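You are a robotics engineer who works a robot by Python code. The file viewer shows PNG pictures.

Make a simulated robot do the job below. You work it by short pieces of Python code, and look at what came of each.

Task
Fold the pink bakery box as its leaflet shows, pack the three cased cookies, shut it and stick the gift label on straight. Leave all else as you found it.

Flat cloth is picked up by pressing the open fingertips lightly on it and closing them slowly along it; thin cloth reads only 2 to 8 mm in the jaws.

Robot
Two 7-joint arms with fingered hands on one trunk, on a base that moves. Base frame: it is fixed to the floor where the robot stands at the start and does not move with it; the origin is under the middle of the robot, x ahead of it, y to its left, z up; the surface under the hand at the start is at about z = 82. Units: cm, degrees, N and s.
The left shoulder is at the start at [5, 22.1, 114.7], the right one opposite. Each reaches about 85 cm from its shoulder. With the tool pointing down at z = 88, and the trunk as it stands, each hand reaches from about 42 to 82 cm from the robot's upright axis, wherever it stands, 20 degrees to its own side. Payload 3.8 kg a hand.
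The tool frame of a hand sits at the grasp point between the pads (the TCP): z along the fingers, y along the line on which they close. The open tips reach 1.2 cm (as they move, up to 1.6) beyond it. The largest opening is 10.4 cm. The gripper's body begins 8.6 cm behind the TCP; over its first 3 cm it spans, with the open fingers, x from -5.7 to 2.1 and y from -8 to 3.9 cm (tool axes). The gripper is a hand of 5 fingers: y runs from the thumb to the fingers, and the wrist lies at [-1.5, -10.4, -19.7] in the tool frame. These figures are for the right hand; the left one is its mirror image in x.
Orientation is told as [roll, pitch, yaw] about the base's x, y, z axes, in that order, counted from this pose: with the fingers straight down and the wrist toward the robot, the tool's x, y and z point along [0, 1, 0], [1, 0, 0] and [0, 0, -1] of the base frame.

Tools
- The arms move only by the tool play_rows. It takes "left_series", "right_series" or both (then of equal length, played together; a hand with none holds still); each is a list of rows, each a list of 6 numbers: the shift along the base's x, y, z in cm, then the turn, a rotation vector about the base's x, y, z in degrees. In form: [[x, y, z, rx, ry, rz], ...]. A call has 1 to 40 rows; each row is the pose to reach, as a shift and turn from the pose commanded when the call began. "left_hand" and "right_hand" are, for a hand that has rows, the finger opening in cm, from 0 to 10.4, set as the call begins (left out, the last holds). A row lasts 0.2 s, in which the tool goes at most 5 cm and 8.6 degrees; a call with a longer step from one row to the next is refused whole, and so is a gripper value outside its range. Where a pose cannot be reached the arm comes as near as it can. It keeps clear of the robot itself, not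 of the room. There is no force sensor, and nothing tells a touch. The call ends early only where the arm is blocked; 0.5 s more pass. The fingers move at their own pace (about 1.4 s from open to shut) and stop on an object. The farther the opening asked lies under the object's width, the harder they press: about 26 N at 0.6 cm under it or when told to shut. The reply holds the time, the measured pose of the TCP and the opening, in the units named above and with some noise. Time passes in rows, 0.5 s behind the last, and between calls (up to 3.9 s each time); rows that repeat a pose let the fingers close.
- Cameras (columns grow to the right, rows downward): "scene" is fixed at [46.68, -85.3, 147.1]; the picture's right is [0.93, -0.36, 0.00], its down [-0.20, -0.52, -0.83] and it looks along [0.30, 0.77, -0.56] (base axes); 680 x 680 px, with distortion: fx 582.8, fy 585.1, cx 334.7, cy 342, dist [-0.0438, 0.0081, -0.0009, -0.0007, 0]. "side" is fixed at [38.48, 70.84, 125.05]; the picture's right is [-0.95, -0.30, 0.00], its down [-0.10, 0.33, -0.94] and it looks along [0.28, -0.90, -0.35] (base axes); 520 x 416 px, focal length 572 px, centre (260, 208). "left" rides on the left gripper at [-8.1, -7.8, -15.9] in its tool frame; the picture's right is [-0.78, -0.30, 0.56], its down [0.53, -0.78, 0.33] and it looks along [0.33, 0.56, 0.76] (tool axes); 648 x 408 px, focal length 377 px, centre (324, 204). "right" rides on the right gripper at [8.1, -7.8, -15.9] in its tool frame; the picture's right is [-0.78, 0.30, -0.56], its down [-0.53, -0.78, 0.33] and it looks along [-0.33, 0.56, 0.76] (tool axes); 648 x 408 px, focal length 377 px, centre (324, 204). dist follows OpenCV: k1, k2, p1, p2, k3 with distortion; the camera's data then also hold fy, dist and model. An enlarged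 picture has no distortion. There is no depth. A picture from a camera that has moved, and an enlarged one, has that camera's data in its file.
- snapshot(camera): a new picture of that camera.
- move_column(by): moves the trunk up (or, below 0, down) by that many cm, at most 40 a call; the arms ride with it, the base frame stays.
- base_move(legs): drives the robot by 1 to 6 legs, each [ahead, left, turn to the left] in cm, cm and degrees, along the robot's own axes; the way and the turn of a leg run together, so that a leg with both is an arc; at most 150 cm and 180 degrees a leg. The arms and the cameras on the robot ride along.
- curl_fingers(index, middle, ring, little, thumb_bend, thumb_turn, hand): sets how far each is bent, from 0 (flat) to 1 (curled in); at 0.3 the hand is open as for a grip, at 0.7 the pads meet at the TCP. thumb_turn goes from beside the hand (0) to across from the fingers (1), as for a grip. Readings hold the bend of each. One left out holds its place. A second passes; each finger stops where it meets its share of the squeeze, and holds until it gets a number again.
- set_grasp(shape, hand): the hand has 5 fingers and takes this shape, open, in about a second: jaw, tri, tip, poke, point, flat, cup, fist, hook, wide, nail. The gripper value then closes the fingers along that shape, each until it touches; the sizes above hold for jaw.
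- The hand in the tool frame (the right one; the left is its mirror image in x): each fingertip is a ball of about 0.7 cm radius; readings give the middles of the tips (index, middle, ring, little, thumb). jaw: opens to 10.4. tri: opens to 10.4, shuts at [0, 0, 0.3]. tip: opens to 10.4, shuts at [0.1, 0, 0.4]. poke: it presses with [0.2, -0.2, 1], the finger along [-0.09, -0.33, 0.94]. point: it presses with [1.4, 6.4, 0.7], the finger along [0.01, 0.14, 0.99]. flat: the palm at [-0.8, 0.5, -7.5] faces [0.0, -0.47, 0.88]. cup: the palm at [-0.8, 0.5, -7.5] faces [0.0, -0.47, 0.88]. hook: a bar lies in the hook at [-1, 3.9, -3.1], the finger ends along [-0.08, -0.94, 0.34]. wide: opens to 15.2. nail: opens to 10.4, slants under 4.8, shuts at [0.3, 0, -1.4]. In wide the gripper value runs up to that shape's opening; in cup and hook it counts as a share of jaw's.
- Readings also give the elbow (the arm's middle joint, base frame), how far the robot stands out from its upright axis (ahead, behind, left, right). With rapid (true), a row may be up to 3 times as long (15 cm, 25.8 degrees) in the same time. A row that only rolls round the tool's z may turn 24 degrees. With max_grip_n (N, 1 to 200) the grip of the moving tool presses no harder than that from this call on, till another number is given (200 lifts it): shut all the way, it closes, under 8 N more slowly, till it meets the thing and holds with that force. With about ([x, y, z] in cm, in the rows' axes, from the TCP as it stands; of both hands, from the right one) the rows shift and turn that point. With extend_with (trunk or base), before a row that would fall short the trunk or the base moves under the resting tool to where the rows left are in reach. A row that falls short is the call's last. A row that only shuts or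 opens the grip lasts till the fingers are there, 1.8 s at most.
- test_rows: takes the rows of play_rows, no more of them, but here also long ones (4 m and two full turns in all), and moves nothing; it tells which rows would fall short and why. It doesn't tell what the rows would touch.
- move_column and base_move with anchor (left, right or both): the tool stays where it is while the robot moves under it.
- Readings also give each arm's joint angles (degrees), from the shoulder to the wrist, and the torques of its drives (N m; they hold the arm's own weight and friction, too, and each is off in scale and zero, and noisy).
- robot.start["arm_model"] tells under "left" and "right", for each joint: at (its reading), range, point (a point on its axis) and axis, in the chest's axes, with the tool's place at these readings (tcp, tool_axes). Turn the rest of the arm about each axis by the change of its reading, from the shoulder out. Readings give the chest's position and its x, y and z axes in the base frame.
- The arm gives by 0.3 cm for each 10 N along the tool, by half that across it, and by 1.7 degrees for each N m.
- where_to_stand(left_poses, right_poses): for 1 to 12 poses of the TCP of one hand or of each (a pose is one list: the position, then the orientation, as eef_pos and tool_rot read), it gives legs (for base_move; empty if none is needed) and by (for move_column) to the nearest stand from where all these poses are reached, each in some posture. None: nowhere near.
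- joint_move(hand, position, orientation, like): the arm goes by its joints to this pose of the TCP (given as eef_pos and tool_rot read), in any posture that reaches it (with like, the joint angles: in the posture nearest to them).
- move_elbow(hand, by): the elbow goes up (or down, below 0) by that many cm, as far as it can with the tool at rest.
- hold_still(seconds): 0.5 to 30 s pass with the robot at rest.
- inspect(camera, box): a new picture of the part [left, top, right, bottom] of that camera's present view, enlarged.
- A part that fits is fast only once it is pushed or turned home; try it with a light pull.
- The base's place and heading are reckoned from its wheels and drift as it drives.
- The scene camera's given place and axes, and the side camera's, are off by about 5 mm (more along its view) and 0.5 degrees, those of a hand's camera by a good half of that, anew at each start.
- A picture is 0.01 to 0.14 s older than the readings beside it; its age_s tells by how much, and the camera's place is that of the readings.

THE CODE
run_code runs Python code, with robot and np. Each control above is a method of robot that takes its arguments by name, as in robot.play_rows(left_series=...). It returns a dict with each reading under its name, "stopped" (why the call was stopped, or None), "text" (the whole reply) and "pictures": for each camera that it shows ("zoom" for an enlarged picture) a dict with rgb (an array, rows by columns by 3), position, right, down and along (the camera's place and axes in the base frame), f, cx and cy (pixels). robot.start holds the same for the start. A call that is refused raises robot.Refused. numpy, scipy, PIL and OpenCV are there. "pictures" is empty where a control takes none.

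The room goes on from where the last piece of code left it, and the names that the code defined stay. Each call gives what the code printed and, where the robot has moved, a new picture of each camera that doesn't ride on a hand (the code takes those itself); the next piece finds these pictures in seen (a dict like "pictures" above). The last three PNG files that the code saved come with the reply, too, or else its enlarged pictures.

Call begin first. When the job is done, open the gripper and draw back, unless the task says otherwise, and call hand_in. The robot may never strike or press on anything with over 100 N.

Request:
begin()

```text
The code runs in /workdir/runs/start0.
t: 0.0
left_eef_pos: [56.88, 21.14, 101.56]
left_tool_rot: [0.0, 0.1, 0.0]
left_width: 10.36
left_shape: jaw
left_bend: [0.3, 0.3, 0.3, 0.3, 0.3, 0.97]
left_fingertips: [[-0.65, 5.76, 0.32], [1.12, 5.92, 0.43], [2.74, 5.96, -0.05], [4.34, 5.73, -1.88], [0.02, -5.93, 0.19]]
left_joint angles: [52.2, 21.6, -13.6, 106.9, 23.7, -107.5, 19.4]
left_joint torques: [12.74, 1.38, 3.18, 5.2, -0.22, 0.92, 0.14]
left_elbow: [26.36, 32.35, 97.19]
right_eef_pos: [54.83, -24.06, 101.12]
right_tool_rot: [0.0, 0.0, 0.0]
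right_width: 10.36
right_shape: jaw
right_bend: [0.3, 0.3, 0.3, 0.3, 0.3, 0.97]
right_fingertips: [[0.61, 5.84, 0.28], [-1.02, 5.95, 0.39], [-2.81, 5.88, 0.03], [-4.28, 5.72, -1.87], [0.04, -5.89, 0.19]]
right_joint angles: [61.8, 51.8, -35.1, 111.2, 51.4, -91.7, 38.0]
right_joint torques: [9.27, 3.31, 7.57, 3.71, -0.45, 0.75, 0.1]
right_elbow: [22.15, -43.99, 105.34]
trunk travel left (down, up): [-22.5, 23.1]
robot x, y, heading: [0.29, 0.18, 0.1]
stands out: [64.4, 31.6, 39.1, 52.0]
chest position: [1.08, 0.01, 115.23]
chest axes: [[0.99, 0.0, -0.1411], [0.0, 1.0, 0.0], [0.1411, 0.0, 0.99]]
at 0 s; pictures: scene, side
```

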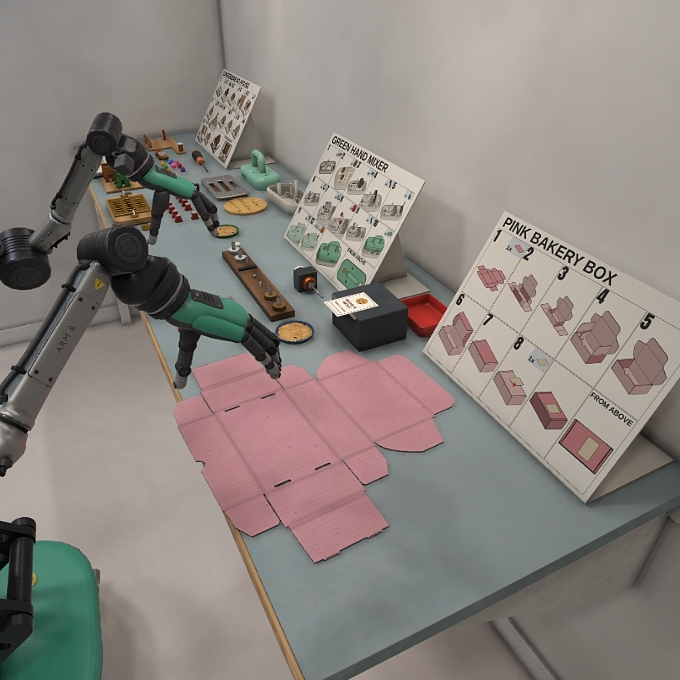

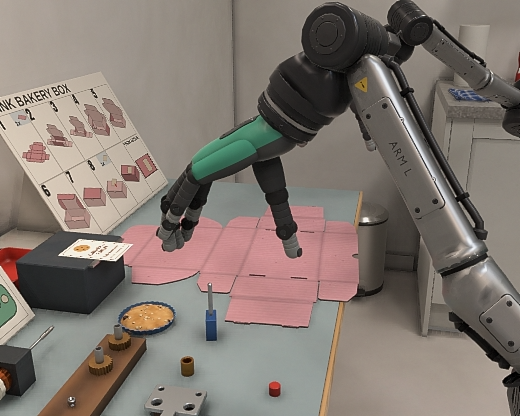

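```python
from PIL import Image
import os
print(os.getcwd())
def save(p,name):
    Image.fromarray(p['rgb']).save(name)
r=robot.inspect(camera='scene',box=[420,200,680,510]); save(r['pictures']['zoom'],'leaf.png'); print(r['text'])
r=robot.snapshot(camera='left'); save(r['pictures']['left'],'l.png')
r=robot.snapshot(camera='right'); save(r['pictures']['right'],'r.png')
print(robot.start.keys()); print(robot.start['arm_model'])
print({k:(v if k!='rgb' else v.shape) for k,v in r['pictures']['right'].items()})
```

```text
/workdir/runs/start0
2.16 times; it has an f, cx and cy of its own
dict_keys(['stopped', 'text', 't', 'left_eef_pos', 'left_tool_rot', 'left_width', 'left_shape', 'left_bend', 'left_fingertips', 'left_joint angles', 'left_joint torques', 'left_elbow', 'right_eef_pos', 'right_tool_rot', 'right_width', 'right_shape', 'right_bend', 'right_fingertips', 'right_joint angles', 'right_joint torques', 'right_elbow', 'trunk travel left (down, up)', 'robot x, y, heading', 'stands out', 'chest position', 'chest axes', 'pictures', 'arm_model'])
{'left': {'at': [52.24, 21.57, -13.63, 106.87, 23.73, -107.53, 19.37], 'range': [[-66.0, 170.0], [-23.0, 147.0], [-147.0, 147.0], [2.0, 144.0], [-164.0, 164.0], [-115.0, 115.0], [-172.0, 172.0]], 'point': [[3.96, 15.21, 0.02], [3.96, 22.11, 0.02], [10.41, 25.33, -4.97], [27.4, 32.2, -14.49], [34.48, 29.73, -6.56], [43.87, 22.68, 12.39], [47.77, 22.68, 8.51]], 'axis': [[0.0, -1.0, 0.0], [0.6121, 0.0, 0.7908], [-0.7354, -0.3676, 0.5693], [0.1383, -0.9038, -0.4049], [-0.4214, 0.3163, -0.8499], [-0.2341, -0.9434, -0.235], [-0.7085, 0.0, 0.7057]], 'slides': [False, False, False, False, False, False, False], 'tcp': [57.0, 21.18, -5.66], 'tool_axes': [[0.0, 1.0, 0.0], [0.99, 0.0, 0.1411], [0.1411, 0.0, -0.99]]}, 'right': {'at': [61.78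, 51.78, -35.1, 111.18, 51.37, -91.7, 38.01], 'range': [[-66.0, 170.0], [-23.0, 147.0], [-147.0, 147.0], [2.0, 144.0], [-164.0, 164.0], [-115.0, 115.0], [-172.0, 172.0]], 'point': [[3.96, -15.21, 0.02], [3.96, -22.11, 0.02], [8.74, -28.99, -2.54], [22.21, -44.0, -7.01], [30.16, -39.32, -1.2], [42.09, -25.6, 11.71], [45.99, -25.6, 7.83]], 'axis': [[0.0, -1.0, 0.0], [-0.4726, 0.0, -0.8813], [0.5452, -0.7857, -0.2923], [-0.2947, -0.5061, 0.8105], [0.5348, 0.6156, 0.5788], [0.4346, -0.7879, 0.4363], [0.7084, 0.0, -0.7058]], 'slides': [False, False, False, False, False, False, False], 'tcp': [55.21, -24.1, -6.35], 'tool_axes': [[0.0, 1.0, 0.0], [0.99, 0.0, 0.141], [0.141, 0.0, -0.99]]}}
{'position': array([ 47.13, -15.97, 117.06]), 'right': array([ 0.296 , -0.7762,  0.5567]), 'down': array([-0.7766, -0.5349, -0.3328]), 'along': array([ 0.5561, -0.3338, -0.7611]), 'f': 377.0, 'cx': 324.0, 'cy': 204.0, 'age_s': 0.042, 'rgb': (408, 648, 3)}
at 0 s; pictures: leaf.png, l.png, r.png
```

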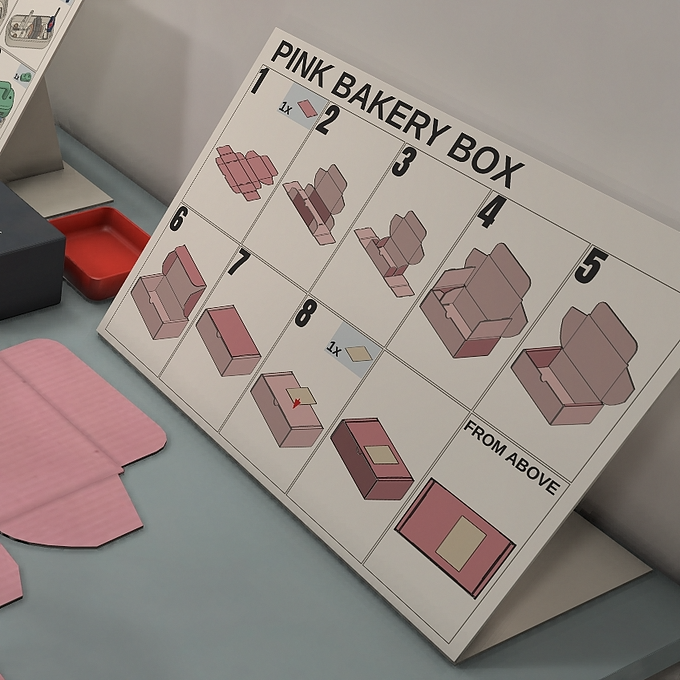

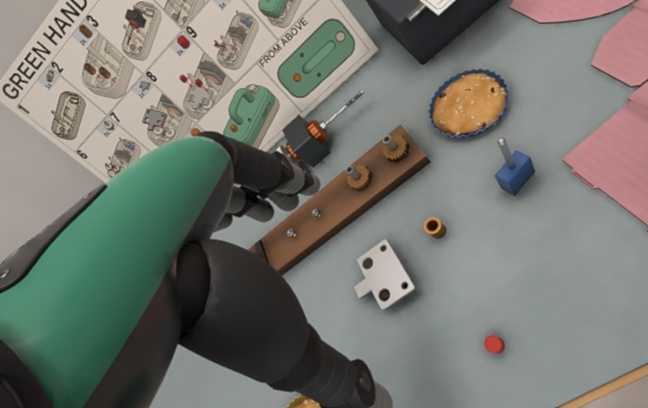

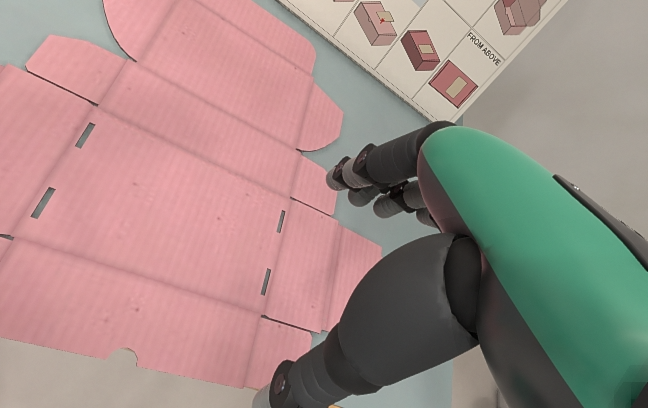

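```python
r=robot.inspect(camera='scene',box=[465,230,585,350]); save(r['pictures']['zoom'],'a.png'); print(r['text'])
r=robot.inspect(camera='scene',box=[560,290,680,410]); save(r['pictures']['zoom'],'b.png')
r=robot.inspect(camera='scene',box=[428,295,548,415]); save(r['pictures']['zoom'],'c.png')
```

```text
5.57 times; it has an f, cx and cy of its own
at 0 s; pictures: a.png, b.png, c.png
```

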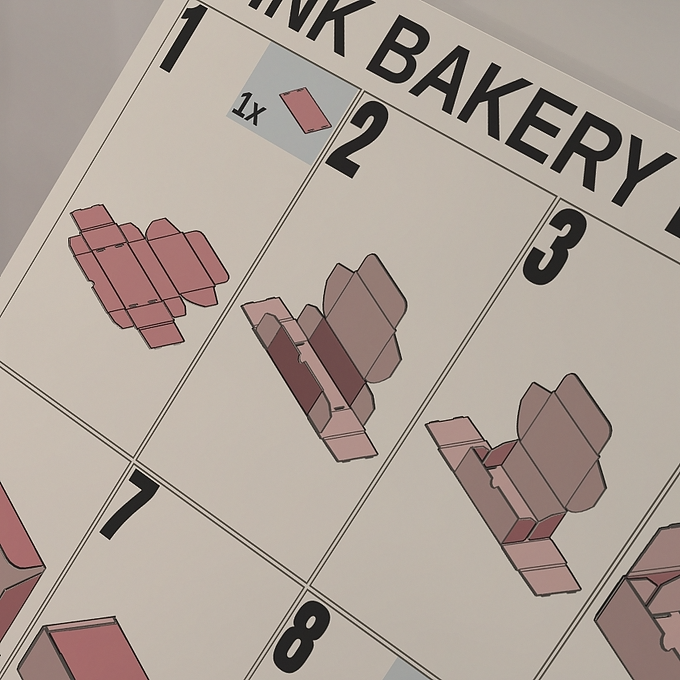

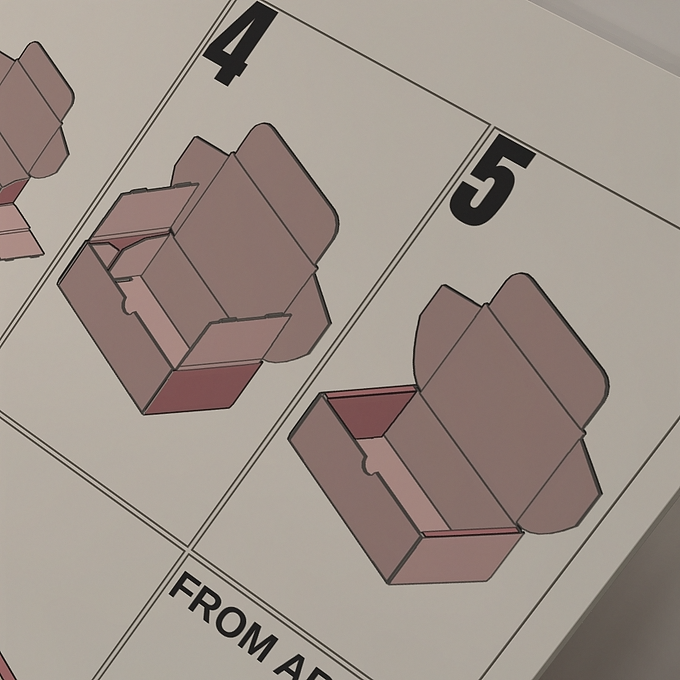

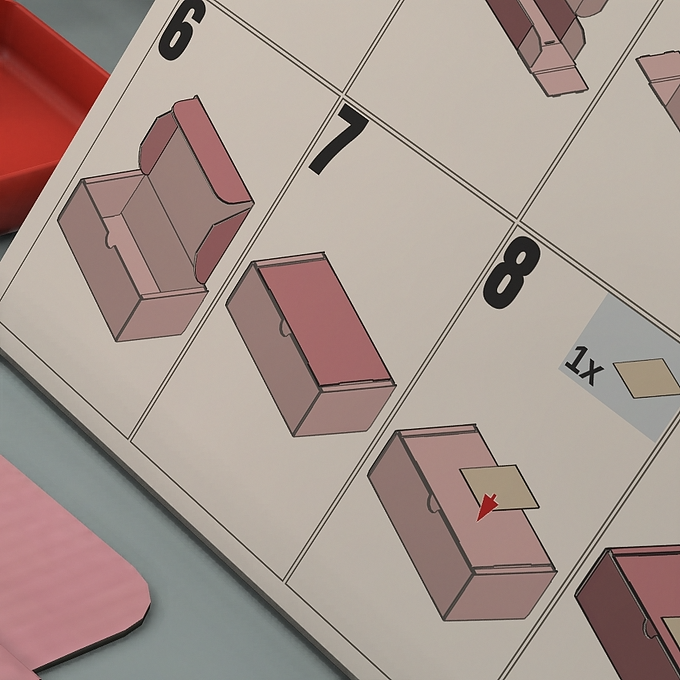

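```python
r=robot.inspect(camera='scene',box=[505,365,635,495]); save(r['pictures']['zoom'],'a.png'); print(r['text'])
r=robot.inspect(camera='scene',box=[80,110,320,350]); save(r['pictures']['zoom'],'b.png')
r=robot.inspect(camera='scene',box=[260,230,460,430]); save(r['pictures']['zoom'],'c.png')
```

```text
5.07 times; it has an f, cx and cy of its own
at 0 s; pictures: a.png, b.png, c.png
```

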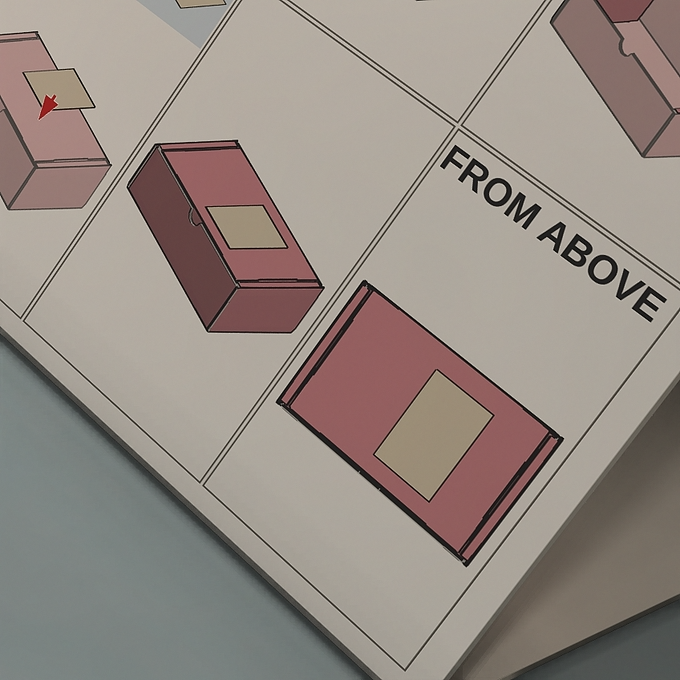

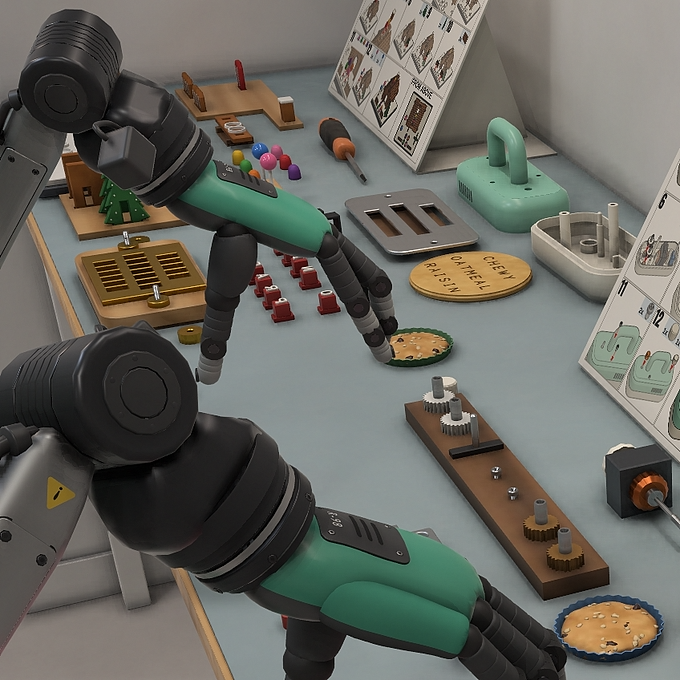

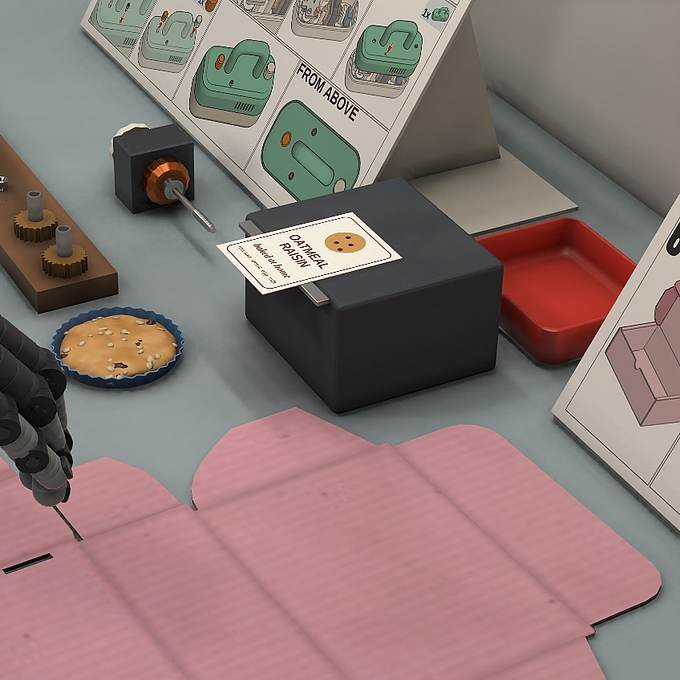

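```python
import time, cv2
from scipy.spatial.transform import Rotation as Rot
from PIL import ImageDraw
np.set_printoptions(precision=2,suppress=True,linewidth=160)
S0=robot.start['pictures']
print({k:v for k,v in S0['scene'].items() if k!='rgb'})
def camR(p):
    R=np.array([p['right'],p['down'],p['along']],float)
    return R
def proj(p,P):
    P=np.atleast_2d(np.array(P,float)); q=(P-np.array(p['position']))@camR(p).T
    x=q[:,0]/q[:,2]; y=q[:,1]/q[:,2]
    if 'dist' in p and p['dist'] is not None:
        k1,k2,p1,p2,k3=p['dist']; r2=x*x+y*y; k=1+k1*r2+k2*r2*r2+k3*r2**3
        x,y=x*k+2*p1*x*y+p2*(r2+2*x*x), y*k+p1*(r2+2*y*y)+2*p2*x*y
    out=np.stack([p['cx']+p['f']*x,p['cy']+p.get('fy',p['f'])*y],1)
    out[q[:,2]<=0]=-1e4
    return out
def ray(p,uv):
    K=np.array([[p['f'],0,p['cx']],[0,p.get('fy',p['f']),p['cy']],[0,0,1.]])
    d=np.array(p['dist'],float) if p.get('dist') is not None else np.zeros(5)
    xy=cv2.undistortPoints(np.array(uv,float).reshape(-1,1,2),K,d).reshape(-1,2)
    v=np.c_[xy,np.ones(len(xy))]@camR(p)
    return v/np.linalg.norm(v,axis=1,keepdims=True)
def onz(p,uv,z):
    v=ray(p,uv); o=np.array(p['position'])
    return o+v*((z-o[2])/v[:,2])[:,None]
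def tri(obs):
    A=np.zeros((3,3)); b=np.zeros(3)
    for p,uv in obs:
        v=ray(p,uv)[0]; M=np.eye(3)-np.outer(v,v); A+=M; b+=M@np.array(p['position'])
    X=np.linalg.solve(A,b)
    return X,[float(np.linalg.norm(proj(p,X)[0]-uv)) for p,uv in obs]
def ortho(p,xr,yr,z,s=12,name=None,grid=5):
    # up = +x, left = +y
    H=int((xr[1]-xr[0])*s); W=int((yr[1]-yr[0])*s)
    vv,uu=np.mgrid[0:H,0:W]
    P=np.stack([xr[1]-vv/s,yr[1]-uu/s,np.full(vv.shape,z)],-1).reshape(-1,3)
    m=proj(p,P).reshape(H,W,2).astype(np.float32)
    im=cv2.remap(p['rgb'],m[...,0],m[...,1],cv2.INTER_CUBIC)
    I=Image.fromarray(im); d=ImageDraw.Draw(I,'RGBA')
    if grid:
        for x in np.arange(np.ceil(xr[0]/grid)*grid,xr[1],grid):
            v=(xr[1]-x)*s; d.line([0,v,W,v],fill=(0,0,255,50)); d.text((2,v),'%g'%x,fill=(255,255,0,255))
        for y in np.arange(np.ceil(yr[0]/grid)*grid,yr[1],grid):
            u=(yr[1]-y)*s; d.line([u,0,u,H],fill=(0,0,255,50)); d.text((u+1,2),'%g'%y,fill=(255,255,0,255))
    if name: I.save(name)
    return I
L0=robot.snapshot(camera='left')['pictures']['left']; R0=robot.snapshot(camera='right')['pictures']['right']
ortho(S0['scene'],(40,110),(-55,20),82,12,'a.png')
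ortho(R0,(40,110),(-55,20),82,12,'b.png')
ortho(S0['scene'],(40,110),(0,110),82,9,'c.png')
```

```text
{'position': array([ 46.68, -85.3 , 147.1 ]), 'right': array([ 0.93, -0.36,  0.  ]), 'down': array([-0.2 , -0.52, -0.83]), 'along': array([ 0.3 ,  0.77, -0.56]), 'f': 582.8, 'cx': 334.7, 'cy': 342.0, 'fy': 585.1, 'dist': array([-0.04,  0.01, -0.  , -0.  ,  0.  ]), 'model': 'radial', 'age_s': 0.044}
at 0 s; pictures: a.png, b.png, c.png
```

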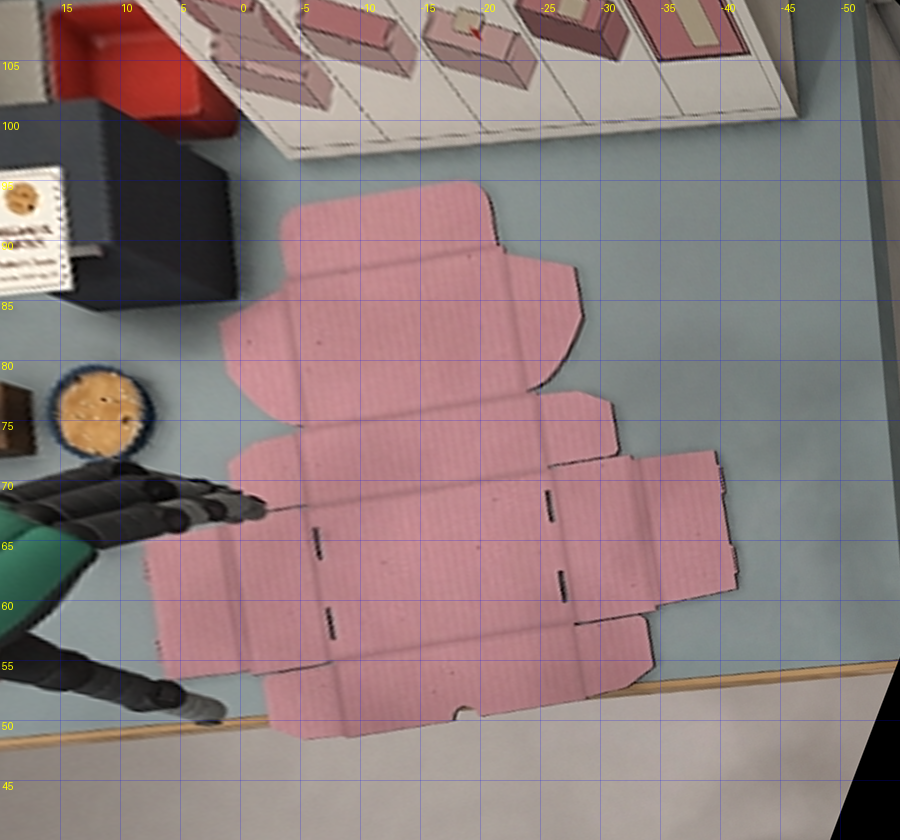

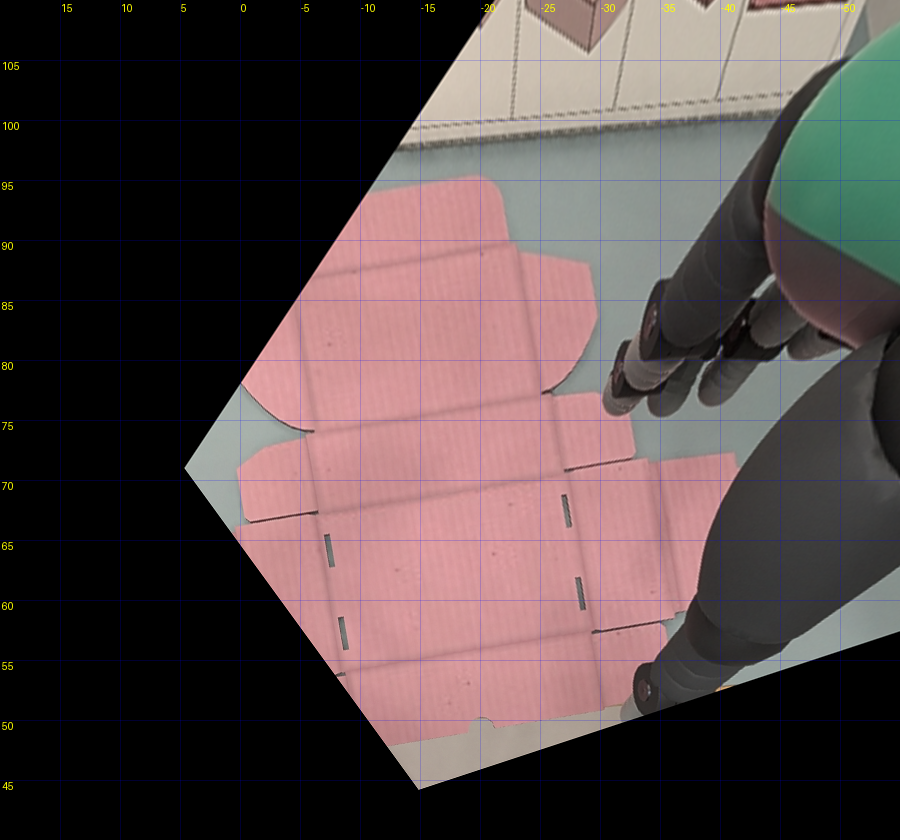

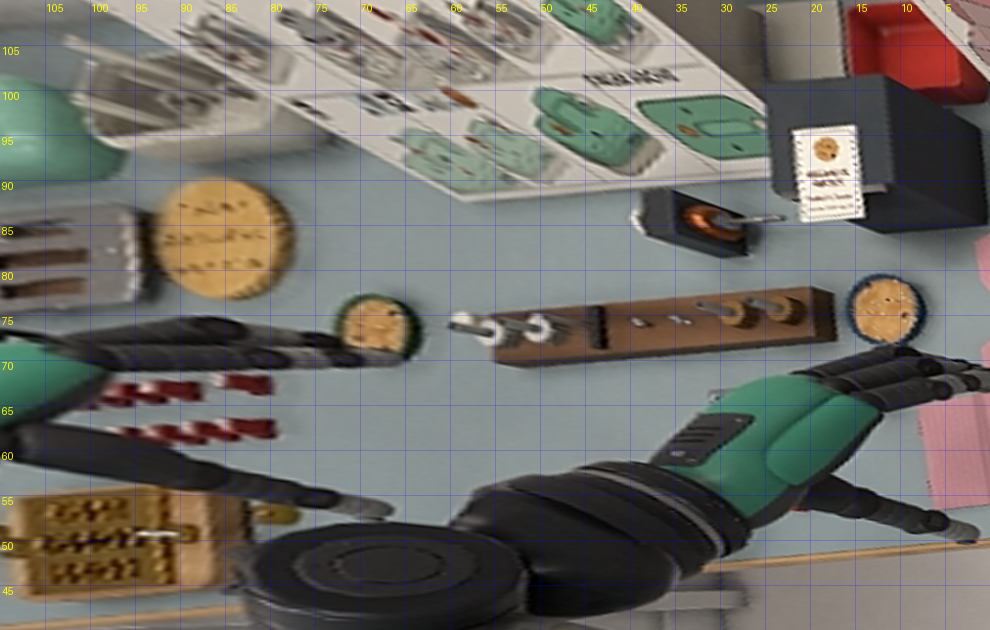

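```python
np.set_printoptions(precision=3,suppress=True,linewidth=160)
print({k:v for k,v in S0['scene'].items() if k!='rgb'})
print({k:v for k,v in S0['side'].items() if k!='rgb'})
r=robot.inspect(camera='side',box=[110,180,370,350]); save(r['pictures']['zoom'],'a.png'); print(r['text'])
r=robot.inspect(camera='scene',box=[200,400,400,580]); save(r['pictures']['zoom'],'b.png')
r=robot.inspect(camera='scene',box=[310,340,470,500]); save(r['pictures']['zoom'],'c.png')
```

```text
{'position': array([ 46.68, -85.3 , 147.1 ]), 'right': array([ 0.932, -0.363,  0.   ]), 'down': array([-0.203, -0.519, -0.83 ]), 'along': array([ 0.302,  0.773, -0.557]), 'f': 582.8, 'cx': 334.7, 'cy': 342.0, 'fy': 585.1, 'dist': array([-0.044,  0.008, -0.001, -0.001,  0.   ]), 'model': 'radial', 'age_s': 0.044}
{'position': array([ 38.48,  70.84, 125.05]), 'right': array([-0.954, -0.301,  0.   ]), 'down': array([-0.104,  0.329, -0.939]), 'along': array([ 0.282, -0.895, -0.345]), 'f': 571.5, 'cx': 260.0, 'cy': 208.0, 'age_s': 0.044}
2.00 times; it has an f, cx and cy of its own
at 0 s; pictures: a.png, b.png, c.png
```

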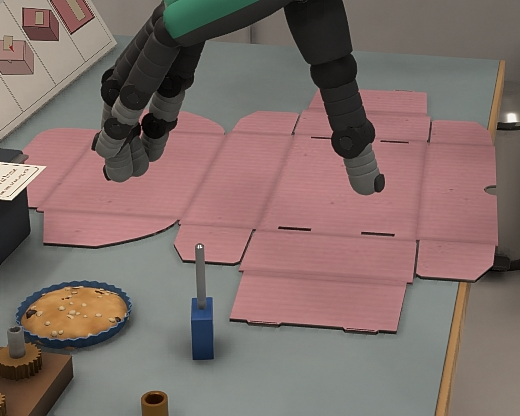

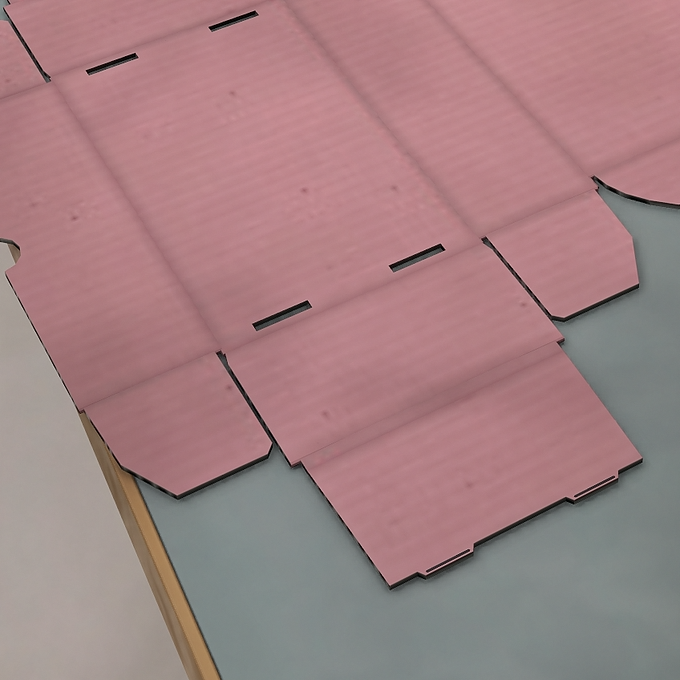

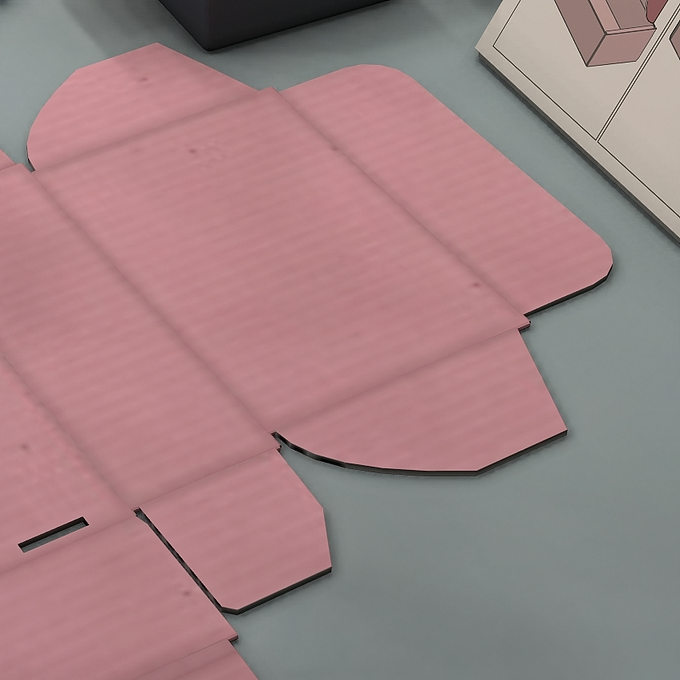

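```python
RB=np.array([[0,1,0],[1,0,0],[0,0,-1.]]).T
def rpy2R(rpy): return Rot.from_euler('xyz',rpy,degrees=True).as_matrix()@RB
def R2rpy(R): return Rot.from_matrix(R@RB.T).as_euler('xyz',degrees=True)
def rv(v): return Rot.from_rotvec(np.array(v,float),degrees=True).as_matrix()
def Rx(a): return rv([a,0,0])
def Ry(a): return rv([0,a,0])
def Rz(a): return rv([0,0,a])
last=robot.start
cmd={}
def meas(h,r=None):
    r=r or last
    return np.array(r[h+'_eef_pos'],float), rpy2R(r[h+'_tool_rot'])
def sync(hs=('left','right')):
    for h in hs: cmd[h]=meas(h)
sync()
def upd(r,resync=False):
    global last
    if 'left_eef_pos' in r: last=r
    if r.get('stopped'): print('STOPPED:',r['stopped'])
    if resync: sync()
    return r
def tips(h,r=None):
    r=r or last; p,R=meas(h,r)
    return p+np.array(r[h+'_fingertips'])@R.T
def status(hs=('left','right')):
    for h in hs:
        p,R=meas(h); c=cmd[h]
        print(h,'pos',p.round(2),'rpy',np.array(last[h+'_tool_rot']),'err',(p-c[0]).round(2),Rot.from_matrix(R@c[1].T).as_rotvec(degrees=True).round(1),'w',last[h+'_width'],'q',np.array(last[h+'_joint angles']).round(0))
def interp(a,b,t):
    d=Rot.from_matrix(b[1]@a[1].T).as_rotvec()
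    return (a[0]+(b[0]-a[0])*t, Rot.from_rotvec(d*t).as_matrix()@a[1])
def dist2(a,b):
    return np.linalg.norm(b[0]-a[0]), np.degrees(Rot.from_matrix(b[1]@a[1].T).magnitude())
def rows_of(c,poses):
    return [[float(x) for x in list(p-c[0])+list(Rot.from_matrix(R@c[1].T).as_rotvec(degrees=True))] for p,R in poses]
def expand(paths,v,w):
    n=max(len(x) for x in paths.values()); out={h:[] for h in paths}; cur={h:cmd[h] for h in paths}
    for i in range(n):
        tg={}
        for h in paths:
            t=paths[h][min(i,len(paths[h])-1)]
            tg[h]=(cur[h][0] if t[0] is None else np.array(t[0],float), cur[h][1] if t[1] is None else t[1])
        k=1
        for h in paths:
            d,a=dist2(cur[h],tg[h]); k=max(k,int(np.ceil(d/v-1e-6)),int(np.ceil(a/w-1e-6)))
        for h in paths:
            out[h]+=[interp(cur[h],tg[h],(j+1)/k) for j in range(k)]
        cur=tg
    return out
def go(left=None,right=None,v=2.5,w=6,hold=1,lh=None,rh=None,quiet=False,**kw):
    paths={}
    for h,x in (('left',left),('right',right)):
        if x is not None: paths[h]=[x] if isinstance(x,tuple) else list(x)
    P=expand(paths,v,w)
    for h in P: P[h]+= [P[h][-1]]*hold
    n=len(next(iter(P.values())))
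    for s in range(0,n,40):
        a={h+'_series':rows_of(cmd[h],P[h][s:s+40]) for h in P}
        if s==0:
            if lh is not None: a['left_hand']=lh
            if rh is not None: a['right_hand']=rh
        r=robot.play_rows(**a,**kw); upd(r)
        if r['stopped']:
            print(r['text'][:600]); sync(tuple(P)); status(tuple(P)); return False
        for h in P: cmd[h]=P[h][s:s+40][-1]
    if not quiet: status(tuple(P))
    return True
def test(left=None,right=None,v=5,w=8):
    paths={}
    for h,x in (('left',left),('right',right)):
        if x is not None: paths[h]=[x] if isinstance(x,tuple) else list(x)
    P=expand(paths,v,w); n=len(next(iter(P.values())))
    idx=np.unique(np.linspace(0,n-1,min(n,40)).round().astype(int))
    r=robot.test_rows(**{h+'_series':rows_of(cmd[h],[P[h][i] for i in idx]) for h in P})
    return r['text']
def snap(c,name=None):
    p=robot.snapshot(camera=c)['pictures'][c]
    if name: save(p,name)
    return p
def zoom(c,box,name=None):
    p=robot.inspect(camera=c,box=[int(x) for x in box])['pictures']['zoom']
    if name: save(p,name)
    return p
r=upd(robot.move_column(by=14),True); print(r['text'])
L1=snap('left','a.png'); R1=snap('right','b.png')
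```

```text
t: 2.3
left_eef_pos: [56.73, 21.28, 115.41]
left_tool_rot: [0.1, 0.2, 0.0]
left_width: 10.36
left_shape: jaw
left_bend: [0.3, 0.3, 0.3, 0.3, 0.3, 0.97]
left_fingertips: [[-0.65, 5.76, 0.32], [1.12, 5.92, 0.43], [2.74, 5.96, -0.05], [4.34, 5.73, -1.88], [0.02, -5.93, 0.19]]
left_joint angles: [48.8, 19.7, -14.9, 98.5, 22.2, -103.2, 17.2]
left_joint torques: [14.92, 0.43, 3.44, 5.46, -0.13, 0.87, 0.05]
left_elbow: [24.2, 31.52, 112.24]
right_eef_pos: [54.97, -24.22, 114.99]
right_tool_rot: [0.1, 0.3, 0.1]
right_width: 10.36
right_shape: jaw
right_bend: [0.3, 0.3, 0.3, 0.3, 0.3, 0.97]
right_fingertips: [[0.61, 5.84, 0.28], [-1.02, 5.95, 0.39], [-2.81, 5.88, 0.03], [-4.28, 5.72, -1.87], [0.04, -5.89, 0.19]]
right_joint angles: [52.7, 41.8, -29.1, 103.1, 43.5, -94.1, 30.3]
right_joint torques: [11.21, 2.64, 7.31, 4.96, -0.3, 0.7, 0.08]
right_elbow: [20.9, -40.45, 117.15]
trunk travel left (down, up): [-36.5, 9.1]
robot x, y, heading: [0.29, 0.18, 0.1]
stands out: [64.4, 31.6, 38.1, 48.5]
chest position: [-2.26, -0.07, 129.28]
chest axes: [[0.9997, 0.0, -0.0249], [0.0, 1.0, 0.0001], [0.0249, -0.0001, 0.9997]]
at 2 s; pictures: scene, side, a.png, b.png
```

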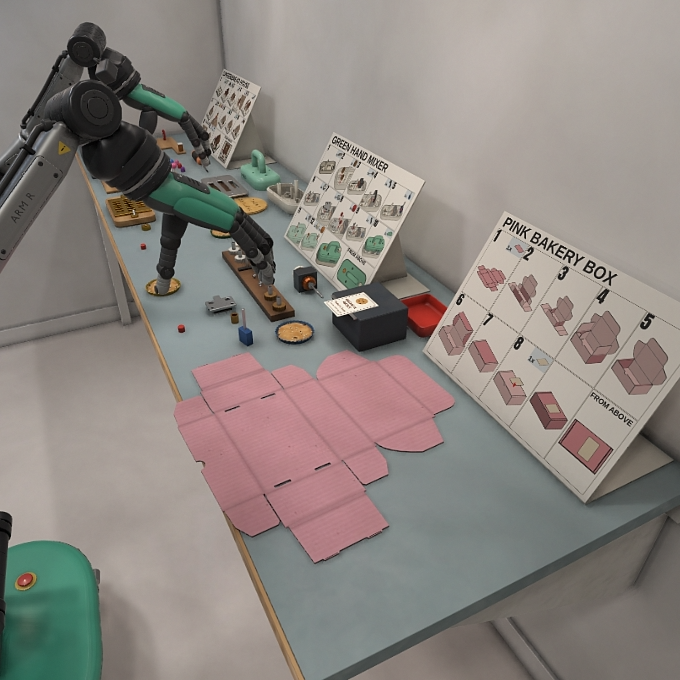

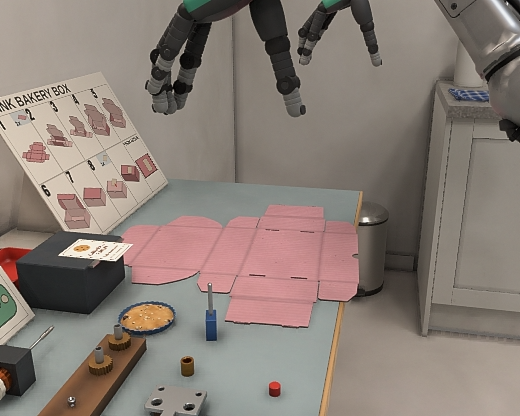

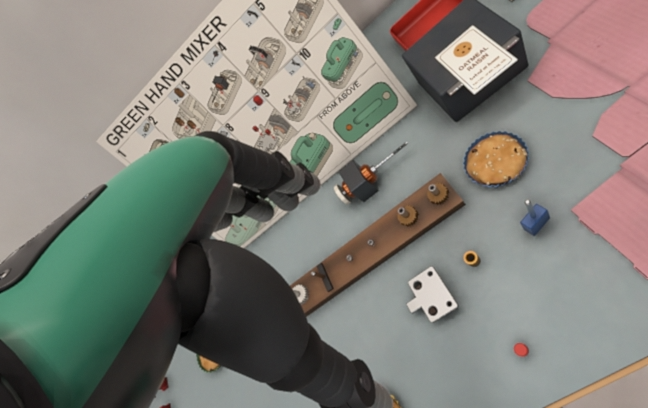

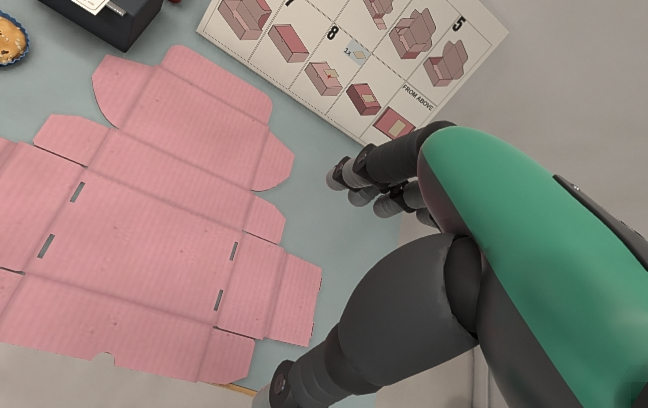

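```python
S1=seen['scene']; D1=seen['side']
shapes={}
ims=[]
for sh in ['nail','point','flat','poke','tip','hook']:
    r=upd(robot.set_grasp(shape=sh,hand='left'))
    print(sh,r['left_bend'],r['left_fingertips'],r['left_width'])
    s=snap('side'); 
    ims.append(zoom('side',[110,0,350,150])['rgb'])
print([i.shape for i in ims])
Image.fromarray(np.vstack([np.hstack(ims[:2]),np.hstack(ims[2:4]),np.hstack(ims[4:6])])).save('a.png')
```

```text
nail [0.31, 0.9, 0.92, 0.92, 0.3, 0.97] [[-0.07, 5.62, 0.28], [0.84, -0.34, -4.29], [2.48, -0.77, -5.08], [3.74, -0.91, -5.62], [0.02, -5.93, 0.19]] 10.14
point [0.26, 0.97, 0.98, 0.97, 0.98, 0.58] [[-1.43, 6.62, -0.04], [0.95, -0.81, -5.25], [2.52, -0.99, -6.03], [3.92, -1.09, -6.14], [-1.94, 3.37, -2.66]] 0.03
flat [0.0, 0.03, 0.06, 0.13, 0.33, 0.12] [[-1.18, 9.59, -2.3], [1.1, 10.22, -1.63], [3.34, 9.1, -1.78], [5.52, 6.79, -2.93], [-4.23, 5.59, -4.78]] 0.03
poke [0.7, 0.9, 0.92, 0.93, 1.0, 0.97] [[-0.26, 0.35, 0.47], [0.91, -0.3, -4.21], [2.46, -0.83, -5.1], [3.82, -0.87, -5.65], [-0.87, 0.03, -3.95]] 0.03
tip [0.33, 0.93, 0.95, 0.96, 0.33, 0.97] [[0.02, 5.62, 0.22], [0.9, -0.41, -4.72], [2.51, -0.69, -5.53], [3.58, -0.76, -6.17], [0.02, -5.66, 0.32]] 9.29
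hook [0.58, 0.5, 0.54, 0.62, 0.76, 0.16] [[-0.74, 3.36, -1.65], [0.92, 3.9, -0.93], [2.91, 3.35, -1.39], [4.71, 2.56, -2.83], [-4.94, 4.86, -4.29]] 4.01
[(416, 520, 3), (416, 520, 3), (416, 520, 3), (416, 520, 3), (416, 520, 3), (416, 520, 3)]
at 9 s; pictures: scene, side, a.png
```

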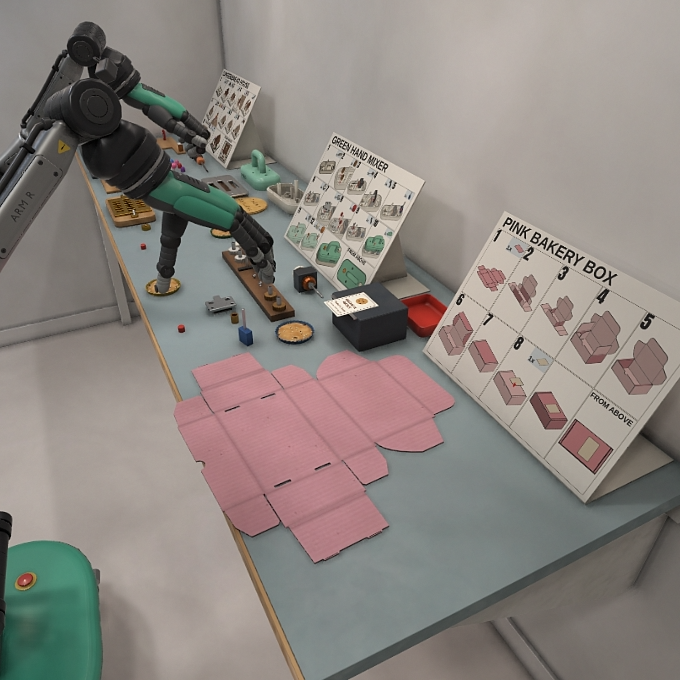

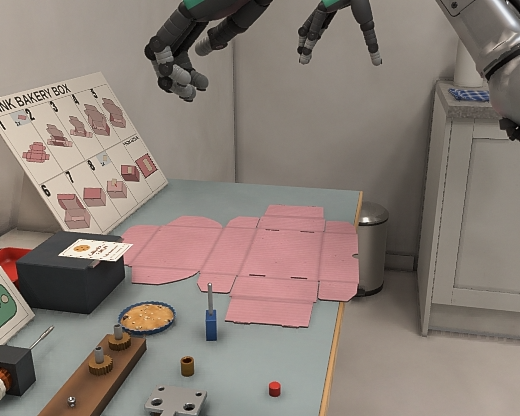

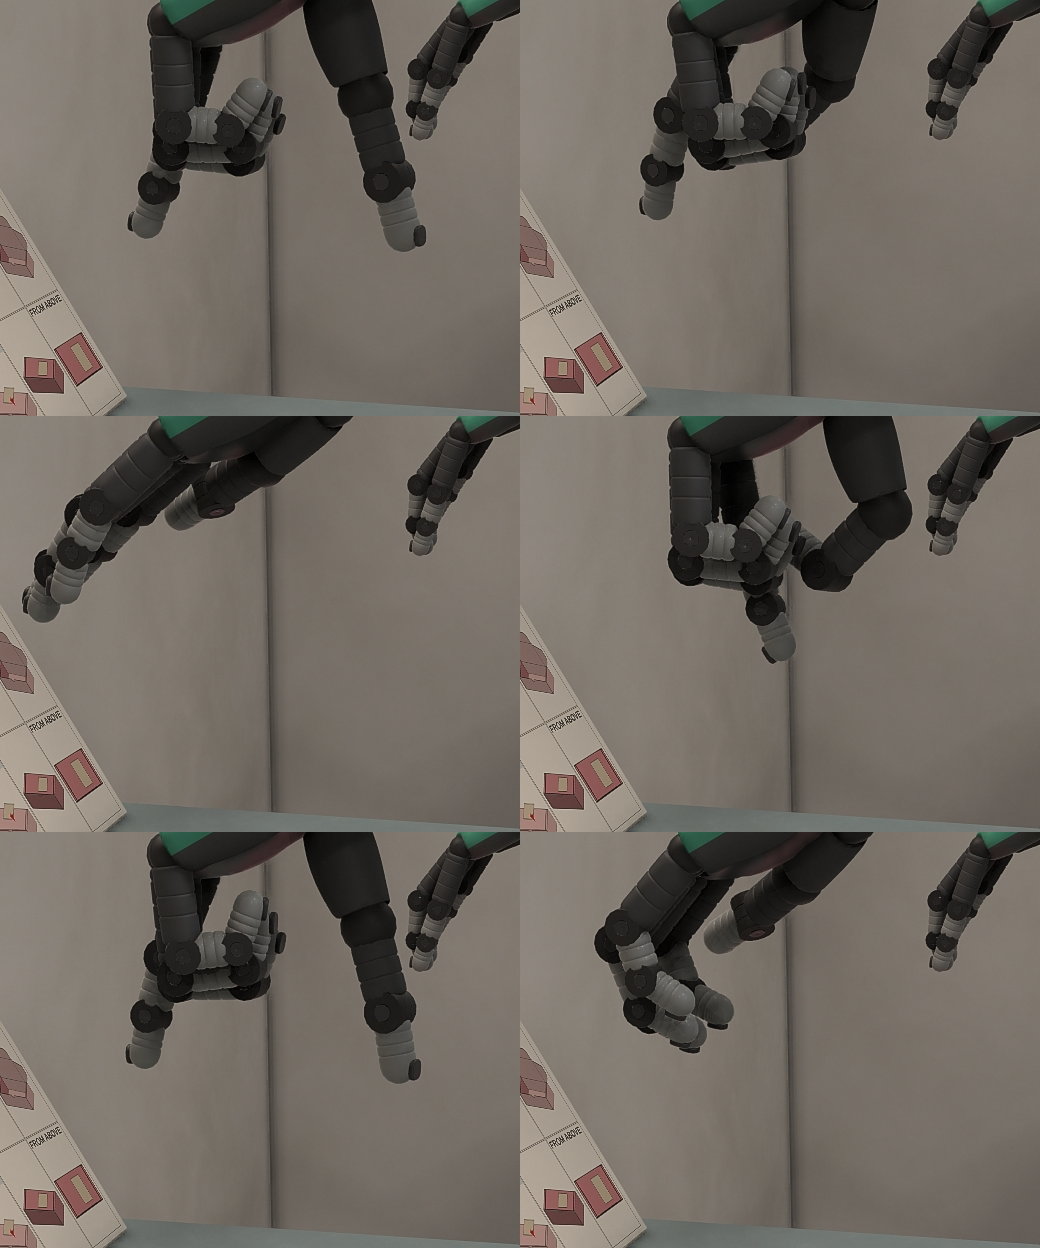

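```python
go(left=([60,18,101],None))
curl={}
ims=[];cams=[]
for b in [0,0.15,0.3,0.45,0.6,0.7,0.85,1.0]:
    r=upd(robot.curl_fingers(index=b,middle=b,ring=b,little=b,thumb_bend=0.0,thumb_turn=1.0,hand='left'))
    r=upd(robot.hold_still(seconds=0.6))
    print(b,r['left_bend'],r['left_fingertips'])
    curl[b]=np.array(r['left_fingertips'])
    z=zoom('side',[110,60,360,270]); ims.append(z['rgb']); cams.append((z,meas('left')))
Image.fromarray(np.vstack([np.hstack(ims[:2]),np.hstack(ims[2:4])])).save('a.png')
Image.fromarray(np.vstack([np.hstack(ims[4:6]),np.hstack(ims[6:8])])).save('b.png')
```

```text
left pos [ 60.08  17.84 100.91] rpy [0.1 0.2 0. ] err [ 0.08 -0.16 -0.09] [0. 0. 0.] w 4.01 q [ 38.  16. -20.  88.  15. -82.  19.]
0 [0.23, 0.19, 0.23, 0.34, 0.06, 0.48] [[-0.97, 7.33, -1.28], [1.03, 7.87, -0.69], [3.01, 6.97, -1.25], [5.09, 5.4, -2.69], [-7.2, -7.14, -3.07]]
0.15 [0.15, 0.15, 0.15, 0.26, 0.12, 0.93] [[-0.76, 7.91, -0.81], [1.03, 8.43, -0.27], [3.06, 8.0, -0.88], [5.0, 5.97, -2.33], [-0.34, -7.44, -0.48]]
0.3 [0.3, 0.3, 0.3, 0.38, 0.0, 1.0] [[-0.57, 5.92, 0.31], [1.04, 6.02, 0.4], [2.81, 5.98, -0.05], [4.6, 4.98, -1.6], [-0.24, -7.76, -0.72]]
0.45 [0.44, 0.45, 0.45, 0.47, 0.0, 1.0] [[-0.58, 4.05, 0.4], [1.11, 4.02, 0.46], [2.66, 3.98, 0.03], [4.84, 3.81, -1.19], [-0.24, -7.76, -0.72]]
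0.6 [0.6, 0.6, 0.6, 0.59, 0.0, 1.0] [[-0.61, 2.02, 0.43], [1.14, 2.04, 0.39], [2.74, 2.03, -0.01], [5.59, 1.89, -1.27], [-0.24, -7.76, -0.72]]
0.7 [0.7, 0.7, 0.7, 0.68, 0.0, 1.0] [[-0.54, 0.64, 0.45], [1.08, 0.71, 0.35], [2.79, 0.82, 0.02], [5.04, 0.79, -1.31], [-0.24, -7.76, -0.72]]
0.85 [0.8, 0.85, 0.84, 0.86, 0.0, 1.0] [[-0.35, -1.36, -1.53], [0.97, -1.34, -2.74], [2.44, -1.6, -3.01], [3.6, -1.58, -3.94], [-0.19, -7.74, -0.85]]
1.0 [0.92, 1.0, 0.99, 1.0, 0.0, 1.0] [[-0.4, -1.59, -4.17], [0.94, -0.73, -5.67], [2.49, -1.09, -6.05], [4.3, -1.2, -6.64], [-0.19, -7.74, -0.85]]
at 26 s; pictures: scene, side, a.png, b.png
```

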